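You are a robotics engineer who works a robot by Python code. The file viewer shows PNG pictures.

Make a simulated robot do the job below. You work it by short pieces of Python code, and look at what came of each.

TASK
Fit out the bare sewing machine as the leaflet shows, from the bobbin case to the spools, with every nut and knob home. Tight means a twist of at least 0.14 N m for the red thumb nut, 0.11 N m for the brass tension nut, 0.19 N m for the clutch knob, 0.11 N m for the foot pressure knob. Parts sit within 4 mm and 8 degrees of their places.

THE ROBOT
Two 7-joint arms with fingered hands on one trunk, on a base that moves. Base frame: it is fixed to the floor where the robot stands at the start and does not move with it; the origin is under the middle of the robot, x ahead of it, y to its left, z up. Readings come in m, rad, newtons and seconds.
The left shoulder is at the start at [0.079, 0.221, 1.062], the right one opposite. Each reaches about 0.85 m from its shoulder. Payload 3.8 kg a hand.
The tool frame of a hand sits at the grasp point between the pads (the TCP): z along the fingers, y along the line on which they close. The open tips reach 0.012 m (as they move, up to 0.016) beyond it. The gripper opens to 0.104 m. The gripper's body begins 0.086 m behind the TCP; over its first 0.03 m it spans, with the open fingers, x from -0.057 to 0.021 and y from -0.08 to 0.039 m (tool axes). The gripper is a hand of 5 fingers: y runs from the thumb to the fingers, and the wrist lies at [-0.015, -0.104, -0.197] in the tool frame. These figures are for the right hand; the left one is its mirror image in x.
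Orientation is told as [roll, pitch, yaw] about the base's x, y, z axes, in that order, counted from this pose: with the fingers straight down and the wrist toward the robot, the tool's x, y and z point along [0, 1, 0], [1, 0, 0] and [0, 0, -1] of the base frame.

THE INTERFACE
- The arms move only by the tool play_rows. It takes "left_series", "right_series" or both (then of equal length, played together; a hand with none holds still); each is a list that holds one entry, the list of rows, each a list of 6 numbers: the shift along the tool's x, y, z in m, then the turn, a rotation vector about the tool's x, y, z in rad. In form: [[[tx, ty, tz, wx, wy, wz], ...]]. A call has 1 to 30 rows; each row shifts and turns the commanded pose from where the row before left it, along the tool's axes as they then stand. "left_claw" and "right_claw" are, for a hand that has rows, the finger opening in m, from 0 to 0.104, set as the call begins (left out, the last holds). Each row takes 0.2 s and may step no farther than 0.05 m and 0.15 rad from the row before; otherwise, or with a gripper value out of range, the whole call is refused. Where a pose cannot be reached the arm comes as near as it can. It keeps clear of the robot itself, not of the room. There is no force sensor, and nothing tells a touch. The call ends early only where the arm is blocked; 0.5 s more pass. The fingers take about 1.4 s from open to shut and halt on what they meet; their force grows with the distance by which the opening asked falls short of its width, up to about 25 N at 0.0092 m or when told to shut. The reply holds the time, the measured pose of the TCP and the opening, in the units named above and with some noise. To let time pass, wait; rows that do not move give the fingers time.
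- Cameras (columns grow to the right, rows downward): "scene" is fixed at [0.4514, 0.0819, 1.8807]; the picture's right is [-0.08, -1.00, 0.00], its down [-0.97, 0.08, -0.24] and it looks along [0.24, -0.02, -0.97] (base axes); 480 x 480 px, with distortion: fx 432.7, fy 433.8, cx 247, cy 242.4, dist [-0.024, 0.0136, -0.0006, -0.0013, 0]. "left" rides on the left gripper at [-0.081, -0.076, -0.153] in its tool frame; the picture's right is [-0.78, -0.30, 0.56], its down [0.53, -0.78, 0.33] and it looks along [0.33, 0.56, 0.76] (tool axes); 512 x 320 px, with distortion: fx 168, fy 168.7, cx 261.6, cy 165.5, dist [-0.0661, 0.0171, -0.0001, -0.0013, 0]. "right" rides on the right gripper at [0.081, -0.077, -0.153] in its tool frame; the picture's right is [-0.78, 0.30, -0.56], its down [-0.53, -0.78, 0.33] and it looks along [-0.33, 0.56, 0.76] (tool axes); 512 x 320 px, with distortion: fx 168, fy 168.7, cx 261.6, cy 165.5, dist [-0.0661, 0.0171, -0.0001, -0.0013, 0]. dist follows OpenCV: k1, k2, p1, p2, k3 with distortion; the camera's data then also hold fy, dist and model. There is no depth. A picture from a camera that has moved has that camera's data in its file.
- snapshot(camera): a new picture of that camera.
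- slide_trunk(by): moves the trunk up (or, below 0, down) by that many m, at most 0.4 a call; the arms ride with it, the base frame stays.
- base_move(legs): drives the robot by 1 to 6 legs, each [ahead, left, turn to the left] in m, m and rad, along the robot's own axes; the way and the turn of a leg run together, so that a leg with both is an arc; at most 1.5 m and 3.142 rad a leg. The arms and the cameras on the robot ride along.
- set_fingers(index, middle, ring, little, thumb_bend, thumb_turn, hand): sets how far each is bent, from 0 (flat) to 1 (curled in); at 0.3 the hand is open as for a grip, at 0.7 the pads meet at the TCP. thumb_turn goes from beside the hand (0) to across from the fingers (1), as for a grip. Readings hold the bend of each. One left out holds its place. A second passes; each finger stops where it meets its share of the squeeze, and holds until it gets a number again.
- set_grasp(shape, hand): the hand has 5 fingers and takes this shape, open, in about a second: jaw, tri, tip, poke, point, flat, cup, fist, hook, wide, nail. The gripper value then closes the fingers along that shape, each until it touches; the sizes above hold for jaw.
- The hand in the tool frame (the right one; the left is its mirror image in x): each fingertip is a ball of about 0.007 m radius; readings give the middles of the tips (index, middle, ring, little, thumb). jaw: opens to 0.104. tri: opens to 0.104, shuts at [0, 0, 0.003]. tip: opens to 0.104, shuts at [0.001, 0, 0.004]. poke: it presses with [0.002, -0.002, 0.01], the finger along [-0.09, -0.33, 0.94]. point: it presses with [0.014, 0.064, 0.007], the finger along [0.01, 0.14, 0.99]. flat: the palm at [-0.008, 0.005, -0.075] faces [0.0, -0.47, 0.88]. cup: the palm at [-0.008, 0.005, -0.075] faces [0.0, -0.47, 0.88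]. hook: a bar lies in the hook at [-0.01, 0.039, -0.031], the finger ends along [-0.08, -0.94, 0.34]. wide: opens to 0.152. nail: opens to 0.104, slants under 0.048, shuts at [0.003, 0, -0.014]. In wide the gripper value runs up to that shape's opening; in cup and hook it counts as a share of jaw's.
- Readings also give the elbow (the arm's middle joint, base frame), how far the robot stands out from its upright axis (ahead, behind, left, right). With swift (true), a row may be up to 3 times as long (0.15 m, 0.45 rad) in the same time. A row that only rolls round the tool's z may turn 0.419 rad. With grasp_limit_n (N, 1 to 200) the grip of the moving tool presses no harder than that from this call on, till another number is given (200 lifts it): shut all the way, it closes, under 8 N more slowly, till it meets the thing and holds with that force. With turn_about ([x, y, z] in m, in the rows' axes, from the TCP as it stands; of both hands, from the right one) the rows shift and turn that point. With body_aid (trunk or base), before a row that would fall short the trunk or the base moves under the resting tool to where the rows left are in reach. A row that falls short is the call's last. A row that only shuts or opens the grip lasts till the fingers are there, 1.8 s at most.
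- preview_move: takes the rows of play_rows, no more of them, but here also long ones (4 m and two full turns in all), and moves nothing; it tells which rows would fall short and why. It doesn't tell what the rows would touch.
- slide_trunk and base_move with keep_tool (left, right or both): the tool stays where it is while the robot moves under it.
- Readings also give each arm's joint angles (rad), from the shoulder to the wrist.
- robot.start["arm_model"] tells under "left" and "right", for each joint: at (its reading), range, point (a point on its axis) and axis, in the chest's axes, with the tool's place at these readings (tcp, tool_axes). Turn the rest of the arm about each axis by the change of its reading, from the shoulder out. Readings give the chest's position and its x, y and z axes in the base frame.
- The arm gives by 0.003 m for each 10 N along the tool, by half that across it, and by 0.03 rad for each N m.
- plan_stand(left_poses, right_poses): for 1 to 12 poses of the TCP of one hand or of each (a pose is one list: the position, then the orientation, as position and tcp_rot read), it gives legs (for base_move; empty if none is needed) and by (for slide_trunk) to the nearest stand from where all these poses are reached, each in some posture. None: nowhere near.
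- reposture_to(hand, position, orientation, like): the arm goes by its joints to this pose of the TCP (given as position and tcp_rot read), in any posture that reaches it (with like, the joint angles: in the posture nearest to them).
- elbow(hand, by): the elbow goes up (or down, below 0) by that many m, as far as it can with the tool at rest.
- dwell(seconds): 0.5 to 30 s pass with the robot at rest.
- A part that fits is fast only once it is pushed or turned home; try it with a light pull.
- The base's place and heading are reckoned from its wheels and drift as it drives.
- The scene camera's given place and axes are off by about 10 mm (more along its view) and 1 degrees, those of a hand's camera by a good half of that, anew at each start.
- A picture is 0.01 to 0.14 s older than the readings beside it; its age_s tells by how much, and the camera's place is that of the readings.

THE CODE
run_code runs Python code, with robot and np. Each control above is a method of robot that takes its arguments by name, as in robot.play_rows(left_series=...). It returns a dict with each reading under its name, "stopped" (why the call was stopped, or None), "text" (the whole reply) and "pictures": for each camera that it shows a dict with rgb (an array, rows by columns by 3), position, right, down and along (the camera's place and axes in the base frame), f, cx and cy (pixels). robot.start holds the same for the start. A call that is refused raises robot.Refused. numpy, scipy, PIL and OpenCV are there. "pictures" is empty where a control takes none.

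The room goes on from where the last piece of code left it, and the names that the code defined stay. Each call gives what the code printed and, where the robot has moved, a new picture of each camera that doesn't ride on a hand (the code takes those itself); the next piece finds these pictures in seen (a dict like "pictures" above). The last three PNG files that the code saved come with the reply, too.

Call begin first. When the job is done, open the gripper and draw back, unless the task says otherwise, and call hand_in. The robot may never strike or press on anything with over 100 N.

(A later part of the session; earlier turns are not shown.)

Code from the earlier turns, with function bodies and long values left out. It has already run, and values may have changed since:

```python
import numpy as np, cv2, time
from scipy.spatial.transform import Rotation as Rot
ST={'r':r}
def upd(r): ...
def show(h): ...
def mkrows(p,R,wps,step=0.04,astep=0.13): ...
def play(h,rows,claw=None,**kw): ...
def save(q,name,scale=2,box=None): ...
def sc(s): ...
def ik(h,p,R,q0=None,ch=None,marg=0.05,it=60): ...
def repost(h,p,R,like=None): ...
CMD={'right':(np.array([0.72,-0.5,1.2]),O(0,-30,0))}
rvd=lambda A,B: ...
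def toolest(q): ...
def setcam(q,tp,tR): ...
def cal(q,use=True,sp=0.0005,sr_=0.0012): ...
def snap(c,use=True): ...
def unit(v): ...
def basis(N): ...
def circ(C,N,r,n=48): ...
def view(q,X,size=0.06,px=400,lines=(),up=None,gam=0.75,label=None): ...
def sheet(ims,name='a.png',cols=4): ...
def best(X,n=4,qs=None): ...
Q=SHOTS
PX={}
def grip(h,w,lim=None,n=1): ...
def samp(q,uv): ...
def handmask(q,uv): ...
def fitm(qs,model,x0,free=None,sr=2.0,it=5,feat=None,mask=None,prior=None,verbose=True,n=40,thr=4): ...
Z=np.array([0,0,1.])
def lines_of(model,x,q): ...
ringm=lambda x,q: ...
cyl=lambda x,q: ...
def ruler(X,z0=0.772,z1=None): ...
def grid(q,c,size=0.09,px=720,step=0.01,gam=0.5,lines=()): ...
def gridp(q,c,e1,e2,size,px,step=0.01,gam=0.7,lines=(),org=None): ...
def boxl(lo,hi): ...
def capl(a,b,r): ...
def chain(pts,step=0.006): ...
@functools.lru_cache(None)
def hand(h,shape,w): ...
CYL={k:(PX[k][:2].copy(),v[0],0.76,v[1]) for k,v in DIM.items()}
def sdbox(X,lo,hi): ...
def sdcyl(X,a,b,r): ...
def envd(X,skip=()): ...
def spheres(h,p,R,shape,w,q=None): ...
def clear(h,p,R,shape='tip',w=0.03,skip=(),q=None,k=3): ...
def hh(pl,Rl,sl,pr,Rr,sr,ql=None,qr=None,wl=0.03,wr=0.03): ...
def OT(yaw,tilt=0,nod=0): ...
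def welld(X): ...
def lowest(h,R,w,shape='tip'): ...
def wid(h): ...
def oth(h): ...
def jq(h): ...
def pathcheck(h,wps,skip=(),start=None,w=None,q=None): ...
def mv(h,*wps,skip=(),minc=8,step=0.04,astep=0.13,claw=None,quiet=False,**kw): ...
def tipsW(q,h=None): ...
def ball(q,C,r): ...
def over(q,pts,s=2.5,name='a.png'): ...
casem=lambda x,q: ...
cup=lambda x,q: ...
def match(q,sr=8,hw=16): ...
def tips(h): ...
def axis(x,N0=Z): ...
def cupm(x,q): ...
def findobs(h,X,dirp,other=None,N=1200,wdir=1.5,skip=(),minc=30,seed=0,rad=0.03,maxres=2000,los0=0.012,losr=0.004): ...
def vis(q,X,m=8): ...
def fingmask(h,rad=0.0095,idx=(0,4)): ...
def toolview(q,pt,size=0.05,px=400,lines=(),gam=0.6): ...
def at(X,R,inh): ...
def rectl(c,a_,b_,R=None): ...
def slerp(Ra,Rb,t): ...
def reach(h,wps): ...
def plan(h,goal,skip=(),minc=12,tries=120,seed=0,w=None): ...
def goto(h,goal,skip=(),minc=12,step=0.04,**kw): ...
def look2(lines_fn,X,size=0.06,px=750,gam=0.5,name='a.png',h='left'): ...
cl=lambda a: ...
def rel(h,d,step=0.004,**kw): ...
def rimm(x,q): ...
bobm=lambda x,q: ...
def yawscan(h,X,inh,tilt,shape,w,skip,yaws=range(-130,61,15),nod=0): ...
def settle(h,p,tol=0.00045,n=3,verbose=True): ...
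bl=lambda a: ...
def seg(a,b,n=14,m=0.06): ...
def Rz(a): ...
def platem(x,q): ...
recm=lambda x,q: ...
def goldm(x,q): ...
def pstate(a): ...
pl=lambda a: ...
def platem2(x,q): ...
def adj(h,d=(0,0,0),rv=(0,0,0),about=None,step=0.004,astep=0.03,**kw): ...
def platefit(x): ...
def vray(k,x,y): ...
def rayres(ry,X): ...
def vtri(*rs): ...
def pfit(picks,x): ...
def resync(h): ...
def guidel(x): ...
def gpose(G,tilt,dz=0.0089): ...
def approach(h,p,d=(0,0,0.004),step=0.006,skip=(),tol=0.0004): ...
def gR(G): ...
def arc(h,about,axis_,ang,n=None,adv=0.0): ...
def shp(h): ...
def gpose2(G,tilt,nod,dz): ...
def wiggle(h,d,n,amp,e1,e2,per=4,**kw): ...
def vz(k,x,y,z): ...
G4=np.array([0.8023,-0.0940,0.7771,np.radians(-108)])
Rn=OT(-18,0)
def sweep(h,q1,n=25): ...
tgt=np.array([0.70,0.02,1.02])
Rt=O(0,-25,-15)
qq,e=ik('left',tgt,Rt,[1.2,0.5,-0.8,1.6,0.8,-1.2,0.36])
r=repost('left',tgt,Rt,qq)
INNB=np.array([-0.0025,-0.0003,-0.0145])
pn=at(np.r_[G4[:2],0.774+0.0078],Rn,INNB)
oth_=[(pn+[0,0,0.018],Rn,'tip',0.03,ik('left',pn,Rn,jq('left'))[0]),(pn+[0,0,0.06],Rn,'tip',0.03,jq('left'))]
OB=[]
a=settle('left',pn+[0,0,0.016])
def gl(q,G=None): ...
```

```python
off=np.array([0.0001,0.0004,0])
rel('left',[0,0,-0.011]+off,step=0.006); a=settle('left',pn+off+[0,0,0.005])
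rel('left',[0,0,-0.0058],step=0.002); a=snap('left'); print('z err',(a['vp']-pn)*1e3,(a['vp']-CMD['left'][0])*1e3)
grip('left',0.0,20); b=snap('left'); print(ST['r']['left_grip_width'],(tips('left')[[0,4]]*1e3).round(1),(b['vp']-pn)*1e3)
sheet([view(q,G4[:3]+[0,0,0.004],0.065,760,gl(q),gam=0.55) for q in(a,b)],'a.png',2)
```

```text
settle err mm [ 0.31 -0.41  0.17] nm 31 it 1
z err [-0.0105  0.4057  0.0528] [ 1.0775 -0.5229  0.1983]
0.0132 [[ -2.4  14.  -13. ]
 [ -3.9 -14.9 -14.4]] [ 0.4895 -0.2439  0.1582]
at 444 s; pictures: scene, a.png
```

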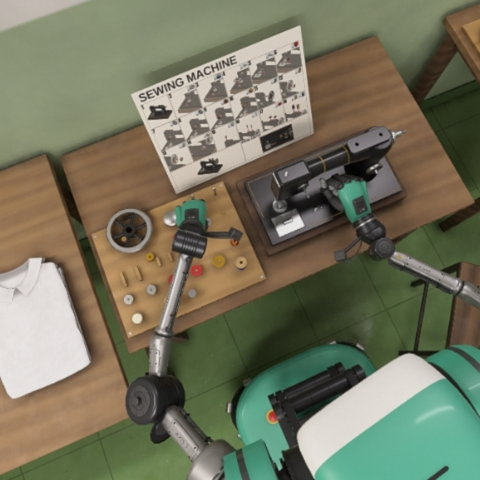

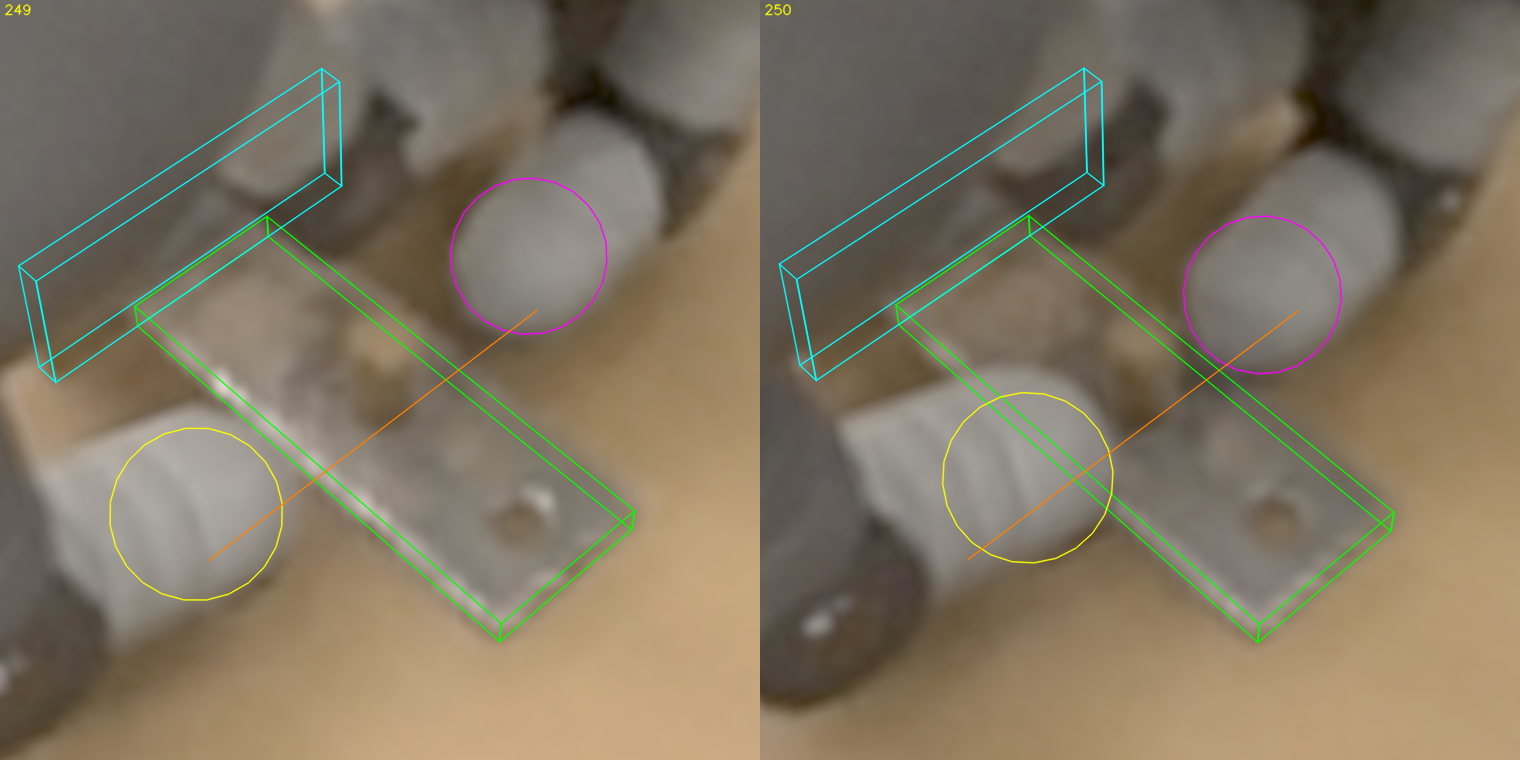

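```python
ims=[]
for i in range(3):
    rel('left',[0,0,0.0015],step=0.0015); b=snap('left'); dz=(b['vp']-pn)[2]
    print(ST['r']['left_grip_width'],(tips('left')[[0,4]]*1e3).round(1).ravel(),(b['vp']-pn)*1e3,(b['vp']-CMD['left'][0])*1e3)
    ims.append(view(b,G4[:3]+[0,0,0.004],0.06,520,gl(b)[:1]+guidel(G4+[0,0,dz,0])[:1],gam=0.55))
    if ST['r']['left_grip_width']<0.009: break
sheet(ims,'a.png',3)
```

```text
0.0128 [ -4.5  14.  -12.4  -3.9 -14.9 -14.4] [ 0.4755 -0.2038  0.441 ] [ 1.5634 -1.1324 -0.9134]
0.0109 [ -3.1  14.1 -13.1  -3.  -15.  -13.6] [ 0.3595 -0.7741  1.9885] [ 1.4475 -1.7027 -0.8659]
0.0111 [ -3.1  14.1 -13.1  -3.  -15.  -13.6] [ 0.1825 -0.6268  2.133 ] [ 1.2705 -1.5555 -2.2214]
at 446 s; pictures: scene, a.png
```

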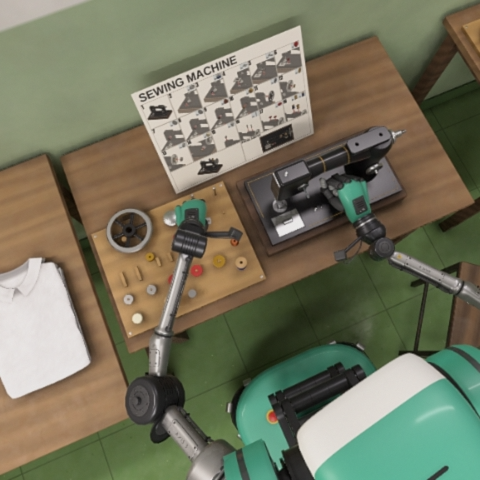

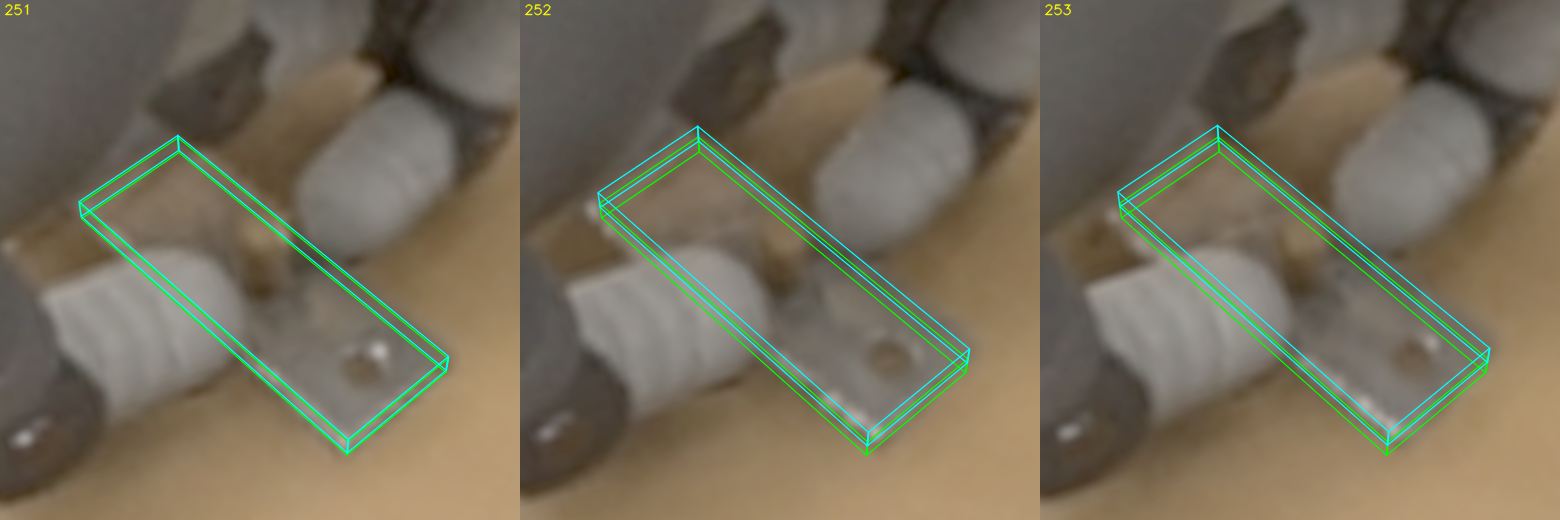

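```python
PEG=np.r_[G4[:2],0.78]
def twist(h,about,amp,n=1,adv=0.0,ax=Z,astep=0.1):
    p,R=CMD[h]; wps=[]; seq=[amp,-amp]*n+[0]; ax=unit(ax)
    for i,a in enumerate(seq):
        dR=Rot.from_rotvec(ax*a).as_matrix(); wps.append((about+dR@(p-about)+ax*adv*(i+1)/len(seq),dR@R))
    r=play(h,mkrows(p,R,wps,0.02,astep)); CMD[h]=wps[-1]; return r
ims=[]
def rep(lab=''):
    b=snap('left'); dz=(b['vp']-pn)[2]
    print(lab,ST['r']['left_grip_width'],(tips('left')[[0,4]]*1e3).round(1).ravel(),(b['vp']-pn)*1e3,(b['vp']-CMD['left'][0])*1e3)
    ims.append(view(b,G4[:3]+[0,0,0.004],0.06,520,gl(b)[:1]+guidel(G4+[0,0,dz,0])[:1],gam=0.55)); return b
for i in range(2):
    twist('left',PEG+[-0.001,0.001,0],0.17,2); b=rep()
sheet(ims,'a.png',3)
```

```text
0.0114 [ -4.7  13.3 -13.4  -3.3 -14.3 -14. ] [0.7209 0.1914 3.9712] [ 1.8088 -0.7372 -0.3832]
 0.0113 [ -4.7  13.3 -13.4  -4.4 -15.2 -14.6] [0.9988 0.3038 3.8409] [ 2.0868 -0.6249 -0.5136]
at 453 s; pictures: scene, a.png
```

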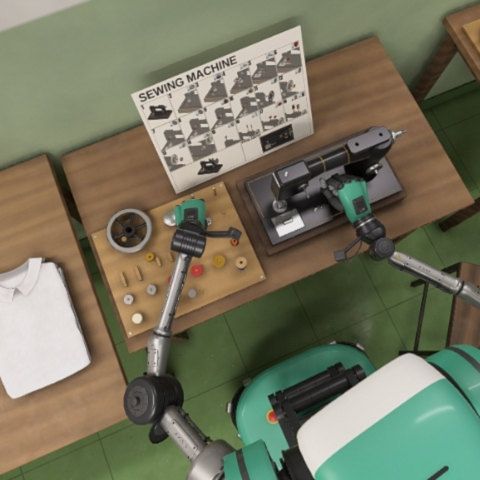

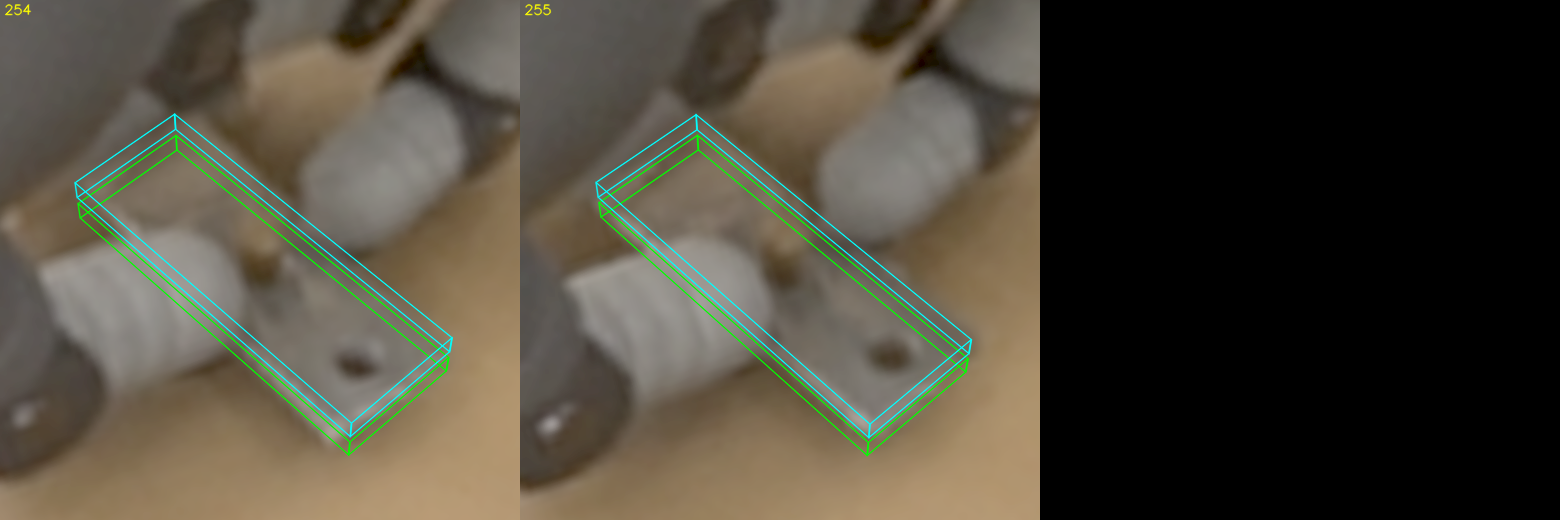

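```python
ims=[]
rel('left',[0.0012,-0.0003,0])
for i in range(3):
    twist('left',PEG,0.15,2,adv=0.003); b=rep()
    if ST['r']['left_grip_width']<0.008 or (b['vp']-CMD['left'][0])[2]<-0.002: break
sheet(ims,'a.png',3)
```

```text
0.0113 [ -8.1  11.5 -13.   -4.4 -15.2 -14.6] [1.9026 1.6907 6.7926] [ 1.7906  1.0621 -0.5619]
 0.0111 [ -3.2  13.2 -13.1  -8.2 -14.9 -13.9] [ 1.2644 -1.3291 10.0094] [ 1.1523 -1.9577 -0.345 ]
 0.0109 [ -3.2  13.2 -13.1  -5.4 -15.5 -13.5] [ 0.989  -1.6321 12.7233] [ 0.877  -2.2607 -0.6311]
at 463 s; pictures: scene, a.png
```

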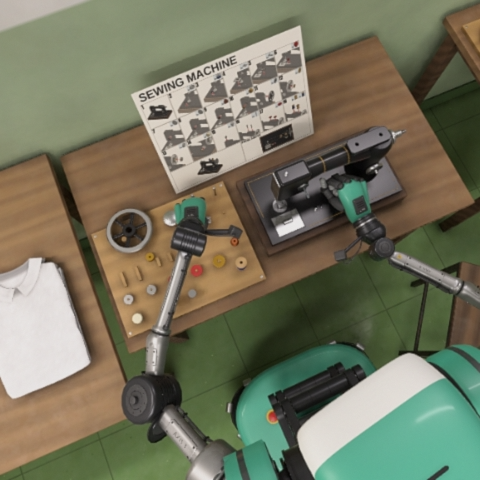

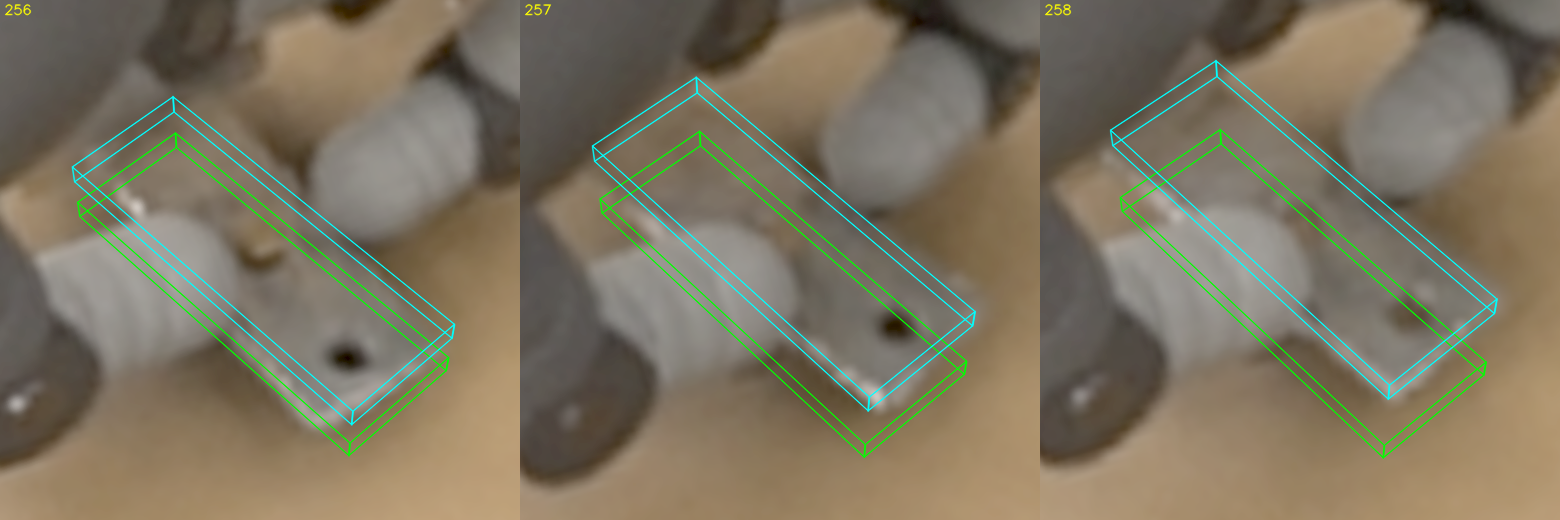

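```python
ims=[]
twist('left',PEG,0.08,1,adv=0.003)
rel('left',[0,0,0.008],step=0.003); b=rep()
CYL.pop('guide',None); CYL['peg2']=(np.array([0.8023,-0.094]),0.003,0.76,0.785)
for c in ([0.750,-0.085],[0.745,-0.07],[0.755,-0.10],[0.745,-0.04],[0.74,-0.10]):
    G=np.r_[c,0.7771,np.radians(-90.5)]
    for t in (36,42):
        p,R=gpose(G,t); print(c,t,clear('left',p,R,'tip',0.016,('board',),ik('left',p,R,jq('left'))[0]),ik('left',p,R,jq('left'))[1].round(4))
GM=np.r_[0.701,-0.3685,0.8165+0.003,np.radians(-90.5)]
for t in (30,36,42,48):
    for dz in (0,0.016):
        p,R=gpose(GM+[0,0,dz,0],t); print(t,dz,clear('left',p,R,'tip',0.016,('bed',),ik('left',p,R,jq('left'))[0],k=4),ik('left',p,R,jq('left'))[1].round(4))
save(b,'b.png',2.5); sheet(ims,'a.png',3)
```

```text
0.0111 [ -4.2  12.4 -13.4  -1.8 -14.8 -13.9] [ 1.0051 -0.4258 24.3609] [ 0.8931 -1.0544  0.0065]
[0.75, -0.085] 36 [(18.5, 'table', 'index'), (23.9, 'washer', 'index'), (26.5, 'rednut', 'thumb')] 0.0001
[0.75, -0.085] 42 [(18.5, 'table', 'thumb'), (20.2, 'washer', 'index'), (24.0, 'felt1', 'thumb')] 0.0001
[0.745, -0.07] 36 [(18.5, 'table', 'index'), (20.6, 'washer', 'index'), (24.3, 'rednut', 'thumb')] 0.0
[0.745, -0.07] 42 [(16.9, 'washer', 'index'), (18.5, 'table', 'thumb'), (23.1, 'felt1', 'thumb')] 0.0002
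[0.755, -0.1] 36 [(18.5, 'table', 'index'), (26.6, 'spring', 'index'), (31.1, 'washer', 'index')] 0.0001
[0.755, -0.1] 42 [(18.5, 'table', 'thumb'), (24.2, 'spring', 'index'), (26.9, 'washer', 'index')] 0.0
[0.745, -0.04] 36 [(18.5, 'table', 'index'), (24.5, 'felt1', 'index'), (25.1, 'rednut', 'index')] 0.0
[0.745, -0.04] 42 [(18.5, 'table', 'thumb'), (21.5, 'felt1', 'index'), (22.3, 'felt2', 'thumb')] 0.0
[0.74, -0.1] 36 [(18.5, 'table', 'index'), (20.7, 'washer', 'index'), (22.1, 'felt1', 'thumb')] 0.0
[0.74, -0.1] 42 [(18.1, 'washer', 'index'), (18.5, 'table', 'thumb'), (19.1, 'felt1', 'thumb')] 0.0
30 0 [(5.3, 'tstud', 'palm'), (14.9, 'head', 'little'), (23.7, 'tbase', 'little'), (23.9, 'plinth', 'index')] 0.0
30 0.016 [(-1.2, 'tstud', 'little'), (14.9, 'head', 'little'), (16.0, 'tbase', 'little'), (30.4, 'arm', 'palm')] 0.0
36 0 [(15.6, 'tstud', 'palm'), (21.5, 'head', 'little'), (23.9, 'plinth', 'index'), (29.3, 'tbase', 'little')] 0.0
36 0.016 [(3.8, 'tstud', 'little'), (21.5, 'head', 'little'), (21.5, 'tbase', 'little'), (38.6, 'arm', 'little')] 0.0
42 0 [(20.8, 'tstud', 'little'), (23.9, 'plinth', 'thumb'), (28.2, 'head', 'little'), (34.4, 'tbase', 'little')] 0.0
42 0.016 [(10.2, 'tstud', 'little'), (27.6, 'tbase', 'little'), (28.2, 'head', 'little'), (39.9, 'plinth', 'thumb')] 0.0
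48 0 [(23.9, 'plinth', 'thumb'), (27.1, 'tstud', 'little'), (34.8, 'head', 'little'), (40.1, 'tbase', 'little')] 0.0
48 0.016 [(15.9, 'tstud', 'little'), (34.1, 'tbase', 'little'), (34.8, 'head', 'little'), (39.9, 'plinth', 'thumb')] 0.0
at 465 s; pictures: scene, b.png, a.png
```

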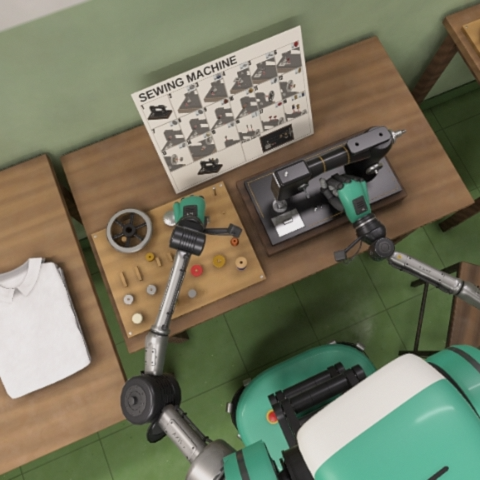

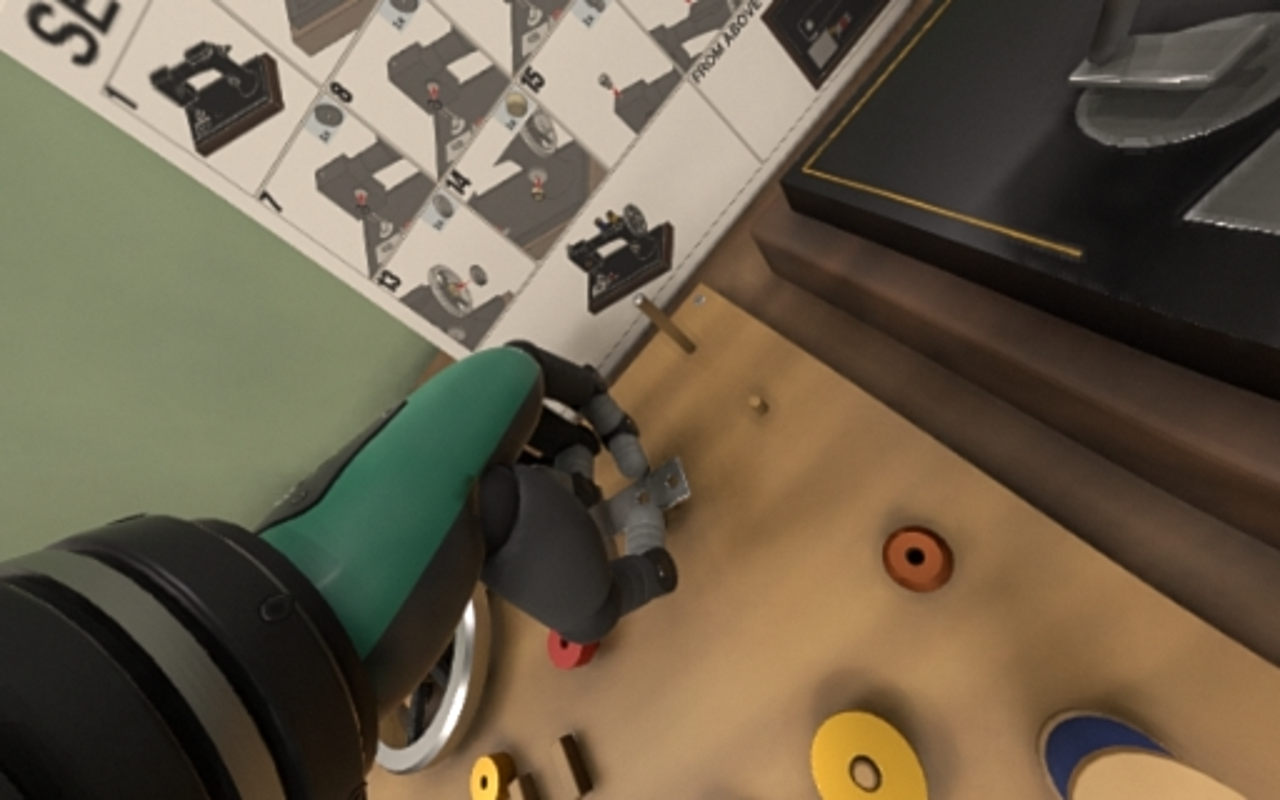

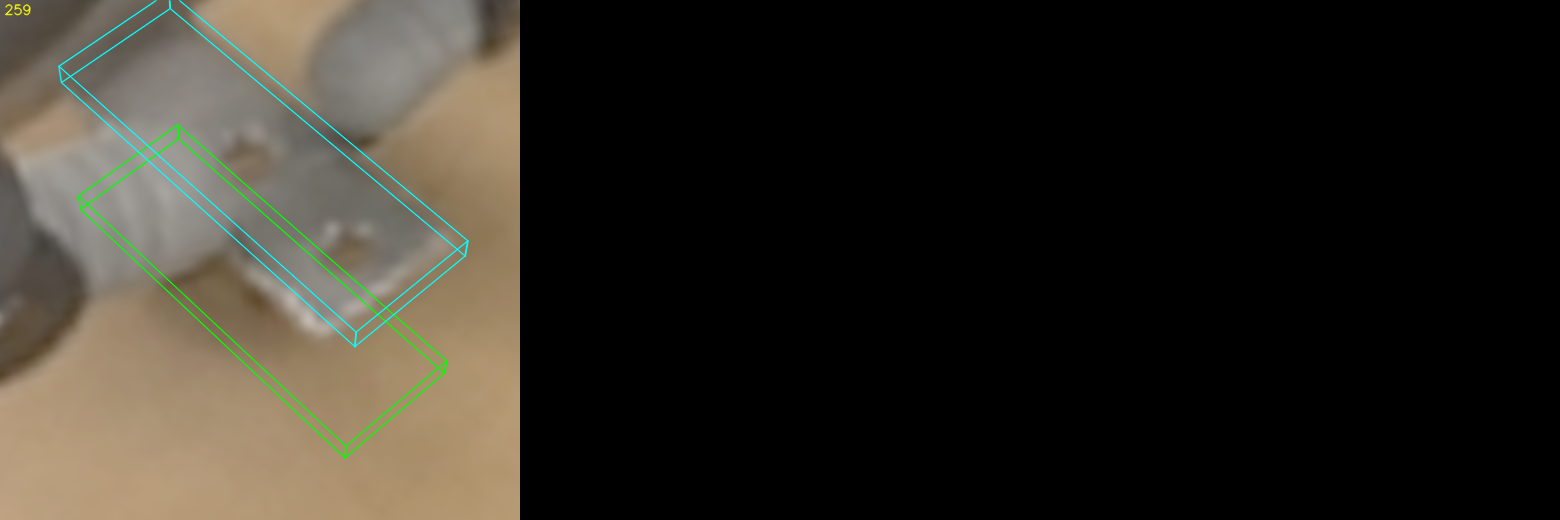

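```python
R2=OT(6,0); p2=at(np.array([0.752,-0.092,0.774+0.0078]),R2,INNB)
mv('left',(p2+[0,0,0.024],R2),step=0.012,astep=0.06,skip=('board','table'),minc=3)
rel('left',[0,0,-0.018],step=0.004); a=snap('left'); print((a['vp']-p2)*1e3)
rel('left',[0,0,p2[2]+0.0006-a['vp'][2]],step=0.002); a=snap('left'); print((a['vp']-p2)*1e3)
grip('left',0.026,n=3); b=snap('left')
rel('left',[0,0,0.04],step=0.006); c=snap('left')
G5=np.array([0.752,-0.092,0.7771,np.radians(-90.5)])
sheet([view(q,G5[:3],0.08,520,guidel(G5),gam=0.55) for q in(a,b,c)],'a.png',3)
```

```text
Traceback (most recent call last):
  File "code121", line 3, in <module>
    mv('left',(p2+[0,0,0.024],R2),step=0.012,astep=0.06,skip=('board','table'),minc=3)
    ~~^^^^^^^^^^^^^^^^^^^^^^^^^^^^^^^^^^^^^^^^^^^^^^^^^^^^^^^^^^^^^^^^^^^^^^^^^^^^^^^^
  File "code37", line 23, in mv
    if c[0]<minc or ch[0]<10: raise RuntimeError('clearance %s %s'%(c,ch))
                              ^^^^^^^^^^^^^^^^^^^^^^^^^^^^^^^^^^^^^^^^^^^^
RuntimeError: clearance (-4.4, 'peg2', 'index') (167.9, 'cam', 'cam')
at 465 s; pictures: none, as the robot has not moved
```

```python
rel('left',[0,0,0.012],step=0.004)
mv('left',(p2+[0,0,0.036],R2),step=0.012,astep=0.06,skip=('board','table'),minc=3)
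rel('left',[0,0,-0.030],step=0.005); a=snap('left'); print((a['vp']-p2)*1e3)
rel('left',[0,0,p2[2]+0.0006-a['vp'][2]],step=0.002); a=snap('left'); print((a['vp']-p2)*1e3)
grip('left',0.026,n=3); b=snap('left')
rel('left',[0,0,0.04],step=0.006); c=snap('left')
G5=np.array([0.752,-0.092,0.7771,np.radians(-90.5)])
sheet([view(q,G5[:3],0.08,520,guidel(G5),gam=0.55) for q in(a,b,c)],'a.png',3)
```

```text
mv left (7.6, 'peg2', 'index') (172.7, 'cam', 'cam')
[ 1.1738 -0.4903  4.6658]
[ 1.0267 -0.3626  2.6011]
at 474 s; pictures: scene, a.png
```

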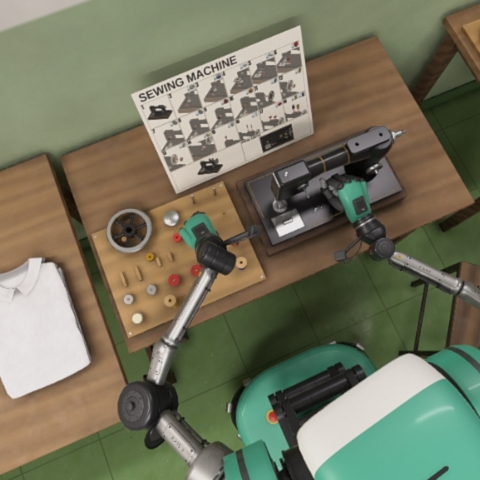

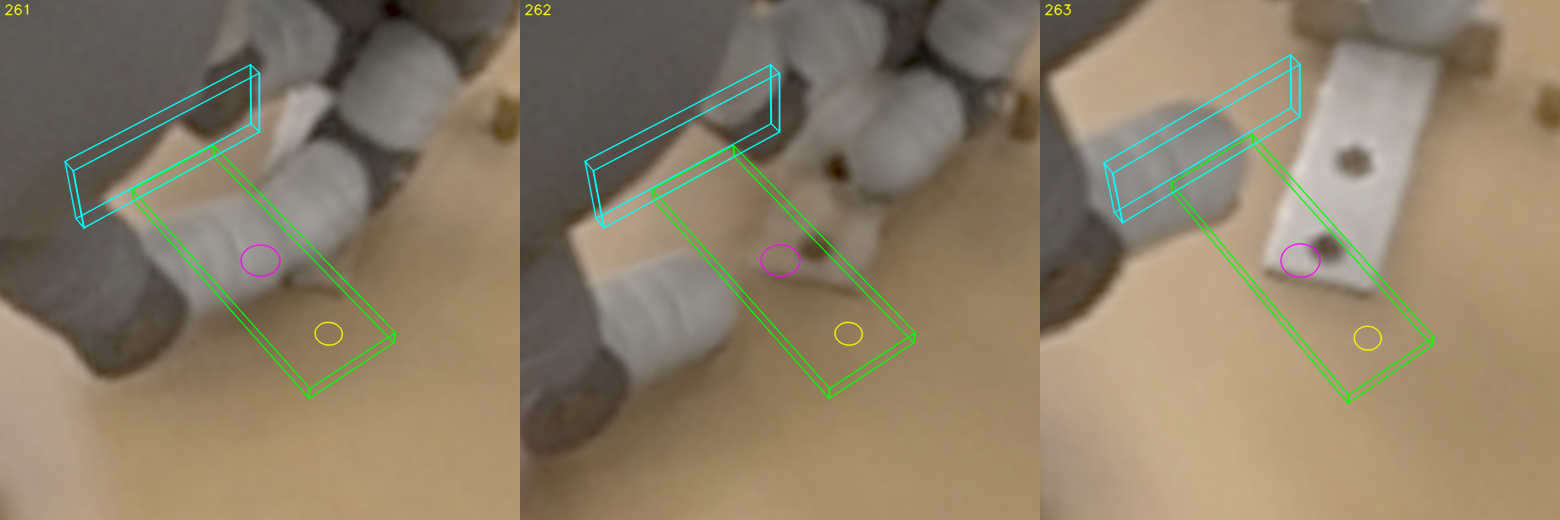

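```python
for nm,xy in dict(big=(314,161),sm=(286,248),t1=(222,262),t2=(334,289),j1=(297,42),j2=(402,57)).items():
    print(nm,vz(-1,*xy,0.7771).round(4))
mv('left',(np.array([0.735,-0.075,0.86]),OT(0,0)))
upd(robot.set_grasp(shape='tip',hand='left')); grip('left',0.016,8)
a=snap('left'); s=snap('scene')
X=np.array([0.77,-0.085,0.777])
sheet([view(a,X,0.16,760,[[PX[k]] for k in ('rednut','clutch','washer','spring','felt1')],gam=0.6),view(s,np.array([0.74,0,0.78]),0.4,760,[[PX[k]] for k in PX],gam=0.8)],'a.png',2)
```

```text
big [ 0.7701 -0.0824  0.7771]
sm [ 0.7565 -0.0927  0.7771]
t1 [ 0.7471 -0.0888  0.7771]
t2 [ 0.7579 -0.1029  0.7771]
j1 [ 0.783  -0.0614  0.7771]
j2 [ 0.7951 -0.0746  0.7771]
mv left (32.2, 'washer', 'thumb') (182.3, 'cam', 'cam')
at 478 s; pictures: scene, a.png
```

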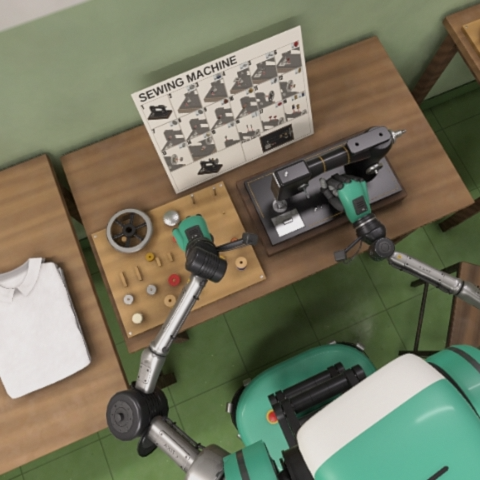

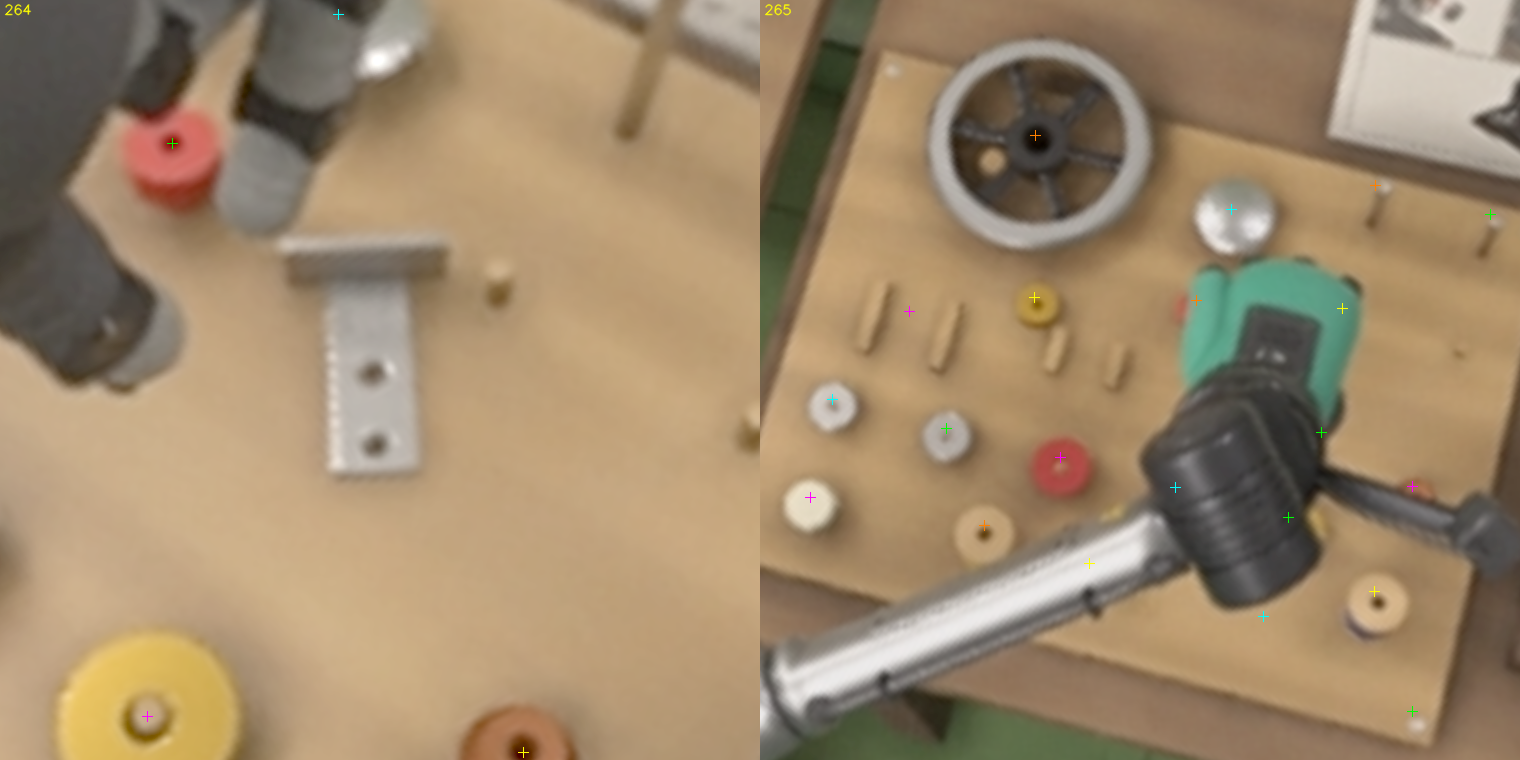

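```python
pts={nm:vz(-2,*xy,0.7771) for nm,xy in dict(big=(372,372),sm=(375,444),t1=(330,470),t2=(419,467),j1=(327,282),j2=(407,280)).items()}
for k,v in pts.items(): print(k,v.round(4))
d=(pts['t1']+pts['t2']-pts['j1']-pts['j2'])/2; print(np.degrees(np.arctan2(d[1],d[0])))
G5=np.r_[pts['big'],np.arctan2(d[1],d[0])]
for t in (36,42,48):
    p,R=gpose(G5,t); q,e=ik('left',p,R,jq('left')); print(t,p,q,e,clear('left',p,R,'tip',0.016,('board','table'),q,k=4))
p,R=gpose(G5,42); print(reach('left',[(p+[0,0,0.05],R),(p,R)]))
sheet([view(a,G5[:3],0.08,760,guidel(G5),gam=0.8)],'a.png',1)
```

```text
big [ 0.7706 -0.0825  0.7771]
sm [ 0.757  -0.0927  0.7771]
t1 [ 0.747  -0.0885  0.7771]
t2 [ 0.7577 -0.103   0.7771]
j1 [ 0.7838 -0.0615  0.7771]
j2 [ 0.7941 -0.0757  0.7771]
-143.41748449971118
36 [ 0.7887 -0.0666  0.7888] [ 1.4829  0.3673 -1.0355  0.5969  1.9248 -1.6326 -2.5532] 2.5157728558937216e-05 [(12.2, 'rednut', 'thumb'), (14.9, 'clutch', 'thumb'), (19.5, 'peg2', 'index'), (41.3, 'washer', 'index')]
42 [ 0.7885 -0.0664  0.7885] [ 1.4309  0.4333 -1.0205  0.6896  1.9958 -1.5755 -2.6064] 1.9393119483100716e-05 [(9.5, 'rednut', 'thumb'), (14.6, 'clutch', 'thumb'), (19.5, 'peg2', 'index'), (39.5, 'washer', 'index')]
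48 [ 0.7884 -0.0662  0.7883] [ 1.3834  0.4819 -1.0052  0.7494  2.0668 -1.5269 -2.6796] 8.354680720005856e-05 [(6.6, 'rednut', 'thumb'), (14.3, 'clutch', 'thumb'), (19.5, 'peg2', 'index'), (36.5, 'felt1', 'index')]
True
at 478 s; pictures: scene, a.png
```

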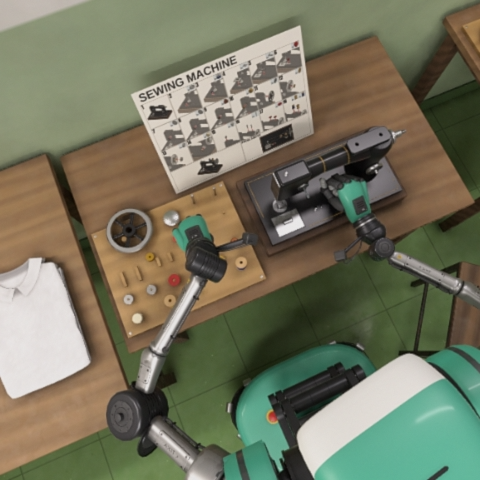

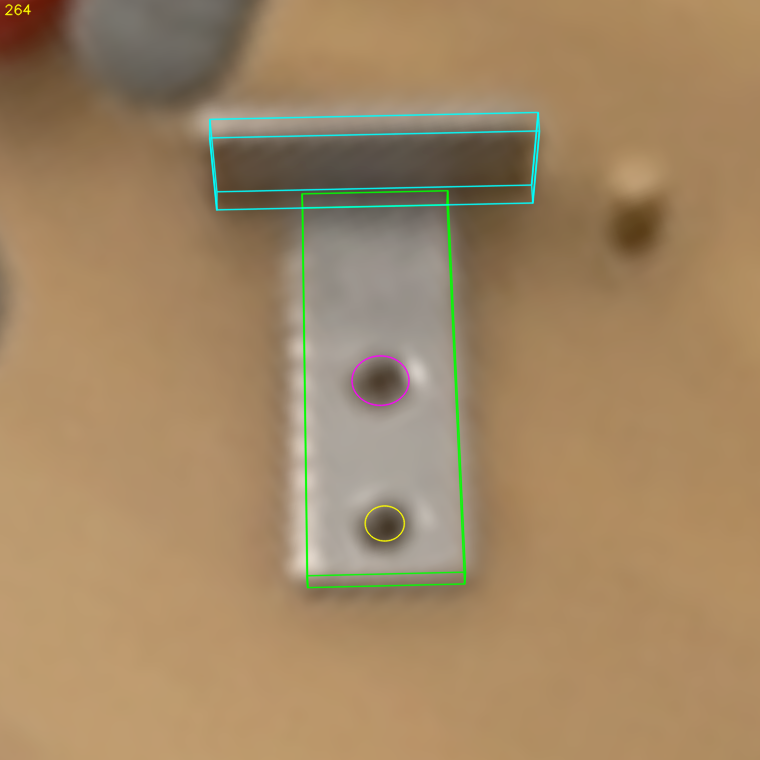

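```python
G5[:2]+=[-0.0001,0.0001]
p,R=gpose(G5,42,0.0085)
CYL['guide']=(G5[:2],0.03,0.76,0.789)
mv('left',(np.array([0.76,-0.07,0.875]),OT(-70,20)),(p+[0,0,0.06],R))
mv('left',(p+[0,0,0.022],R),skip=('guide',))
a=settle('left',p+[0,0,0.022])
def gl2(G):
    return lambda q:(guidel(G)+[ball(q,tipsW(q,'left')[0],0.007),ball(q,tipsW(q,'left')[4],0.007)])
sheet([view(a,G5[:3]+[0.01,0.008,0.008],0.09,760,l,gam=0.7) for l in ((),gl2(G5)(a))],'a.png',2)
```

```text
mv left (49.2, 'guide', 'index') (208.0, 'cam', 'cam')
mv left (25.2, 'rednut', 'thumb') (300.6, 'index', 'cam')
settle err mm [ 0.14 -0.24 -0.4 ] nm 62 it 2
at 484 s; pictures: scene, a.png
```

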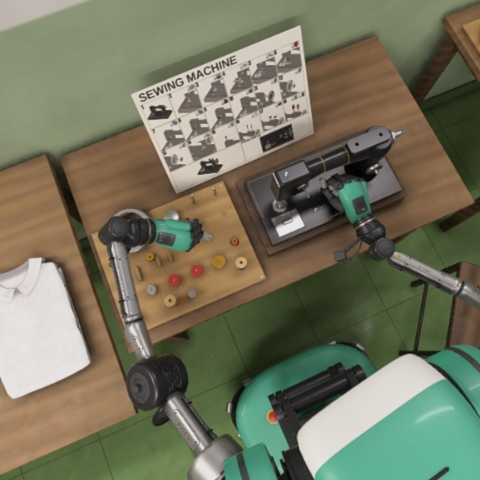

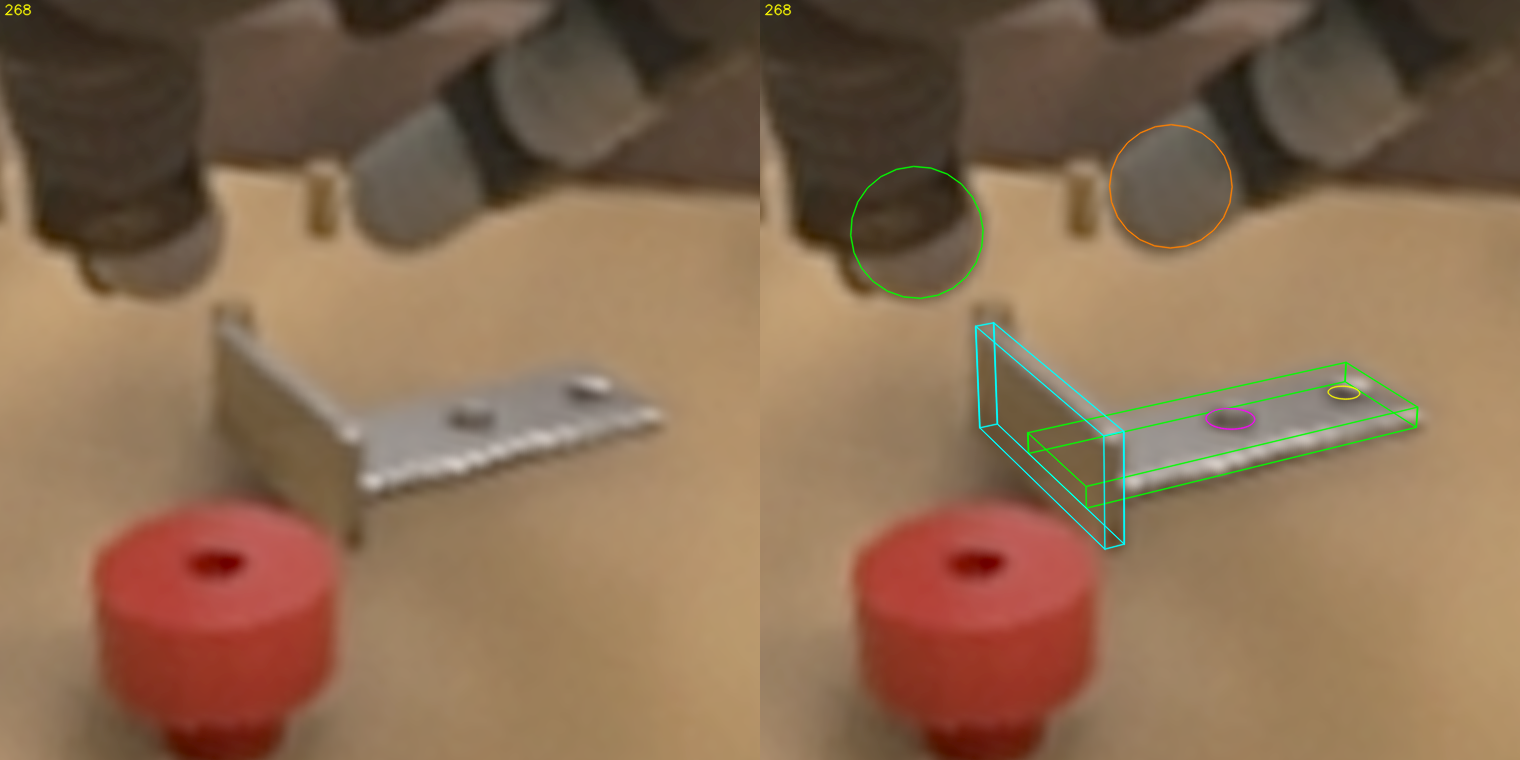

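```python
a=approach('left',p)
grip('left',0.0,12); b=snap('left'); print(ST['r']['left_grip_width'],(tips('left')[[0,4]]*1e3).round(1))
rel('left',[0,0,0.008],step=0.002); c=snap('left'); print(ST['r']['left_grip_width'],(tips('left')[[0,4]]*1e3).round(1),(c['vp']-p)*1e3)
sheet([view(q,G5[:3]+[0.004,0.003,0.008],0.075,520,gl2(G5+[0,0,q['vp'][2]-a['vp'][2],0])(q),gam=0.7) for q in (a,b,c)],'a.png',3)
```

```text
settle err mm [ 0.66 -0.22 -0.21] nm 53 it 2
0.0009 [[-4.4  4.7  3.8]
 [-2.1 -8.1  3.2]]
0.0008 [[-0.6  5.3  4.3]
 [-0.5 -6.9  2.7]] [-0.7423  0.1574  7.5243]
at 490 s; pictures: scene, a.png
```

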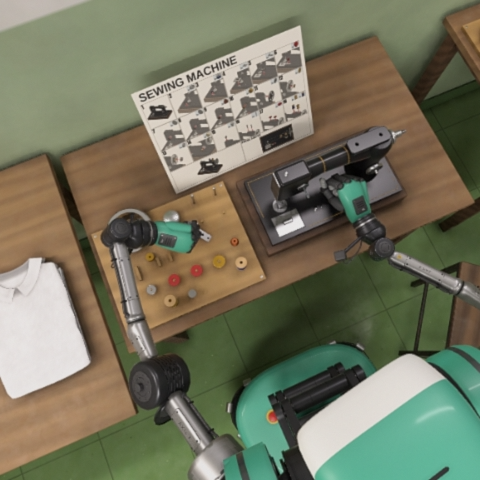

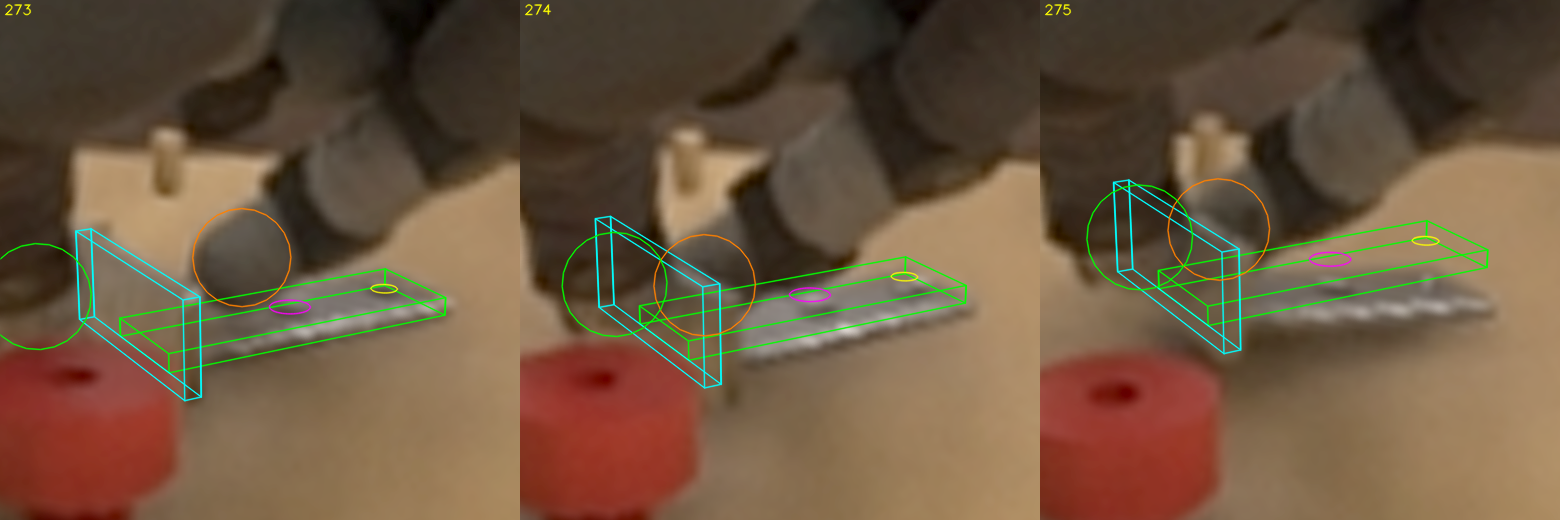

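```python
rel('left',[0,0,0.005],step=0.002); b=snap('left')
rel('left',[0,0,0.007],step=0.002); d=snap('left'); print(ST['r']['left_grip_width'],(tips('left')[[0,4]]*1e3).round(1),(d['vp']-p)*1e3)
sheet([view(q,G5[:3]+[0.004,0.003,0.014],0.075,760,gl2(G5+[0,0,q['vp'][2]-a['vp'][2],0])(q)[:2],gam=0.6) for q in (b,d)],'a.png',2)
```

```text
0.0009 [[-0.6  5.3  4.3]
 [-0.5 -6.9  2.7]] [-0.4006 -0.1806 20.2519]
at 493 s; pictures: scene, a.png
```

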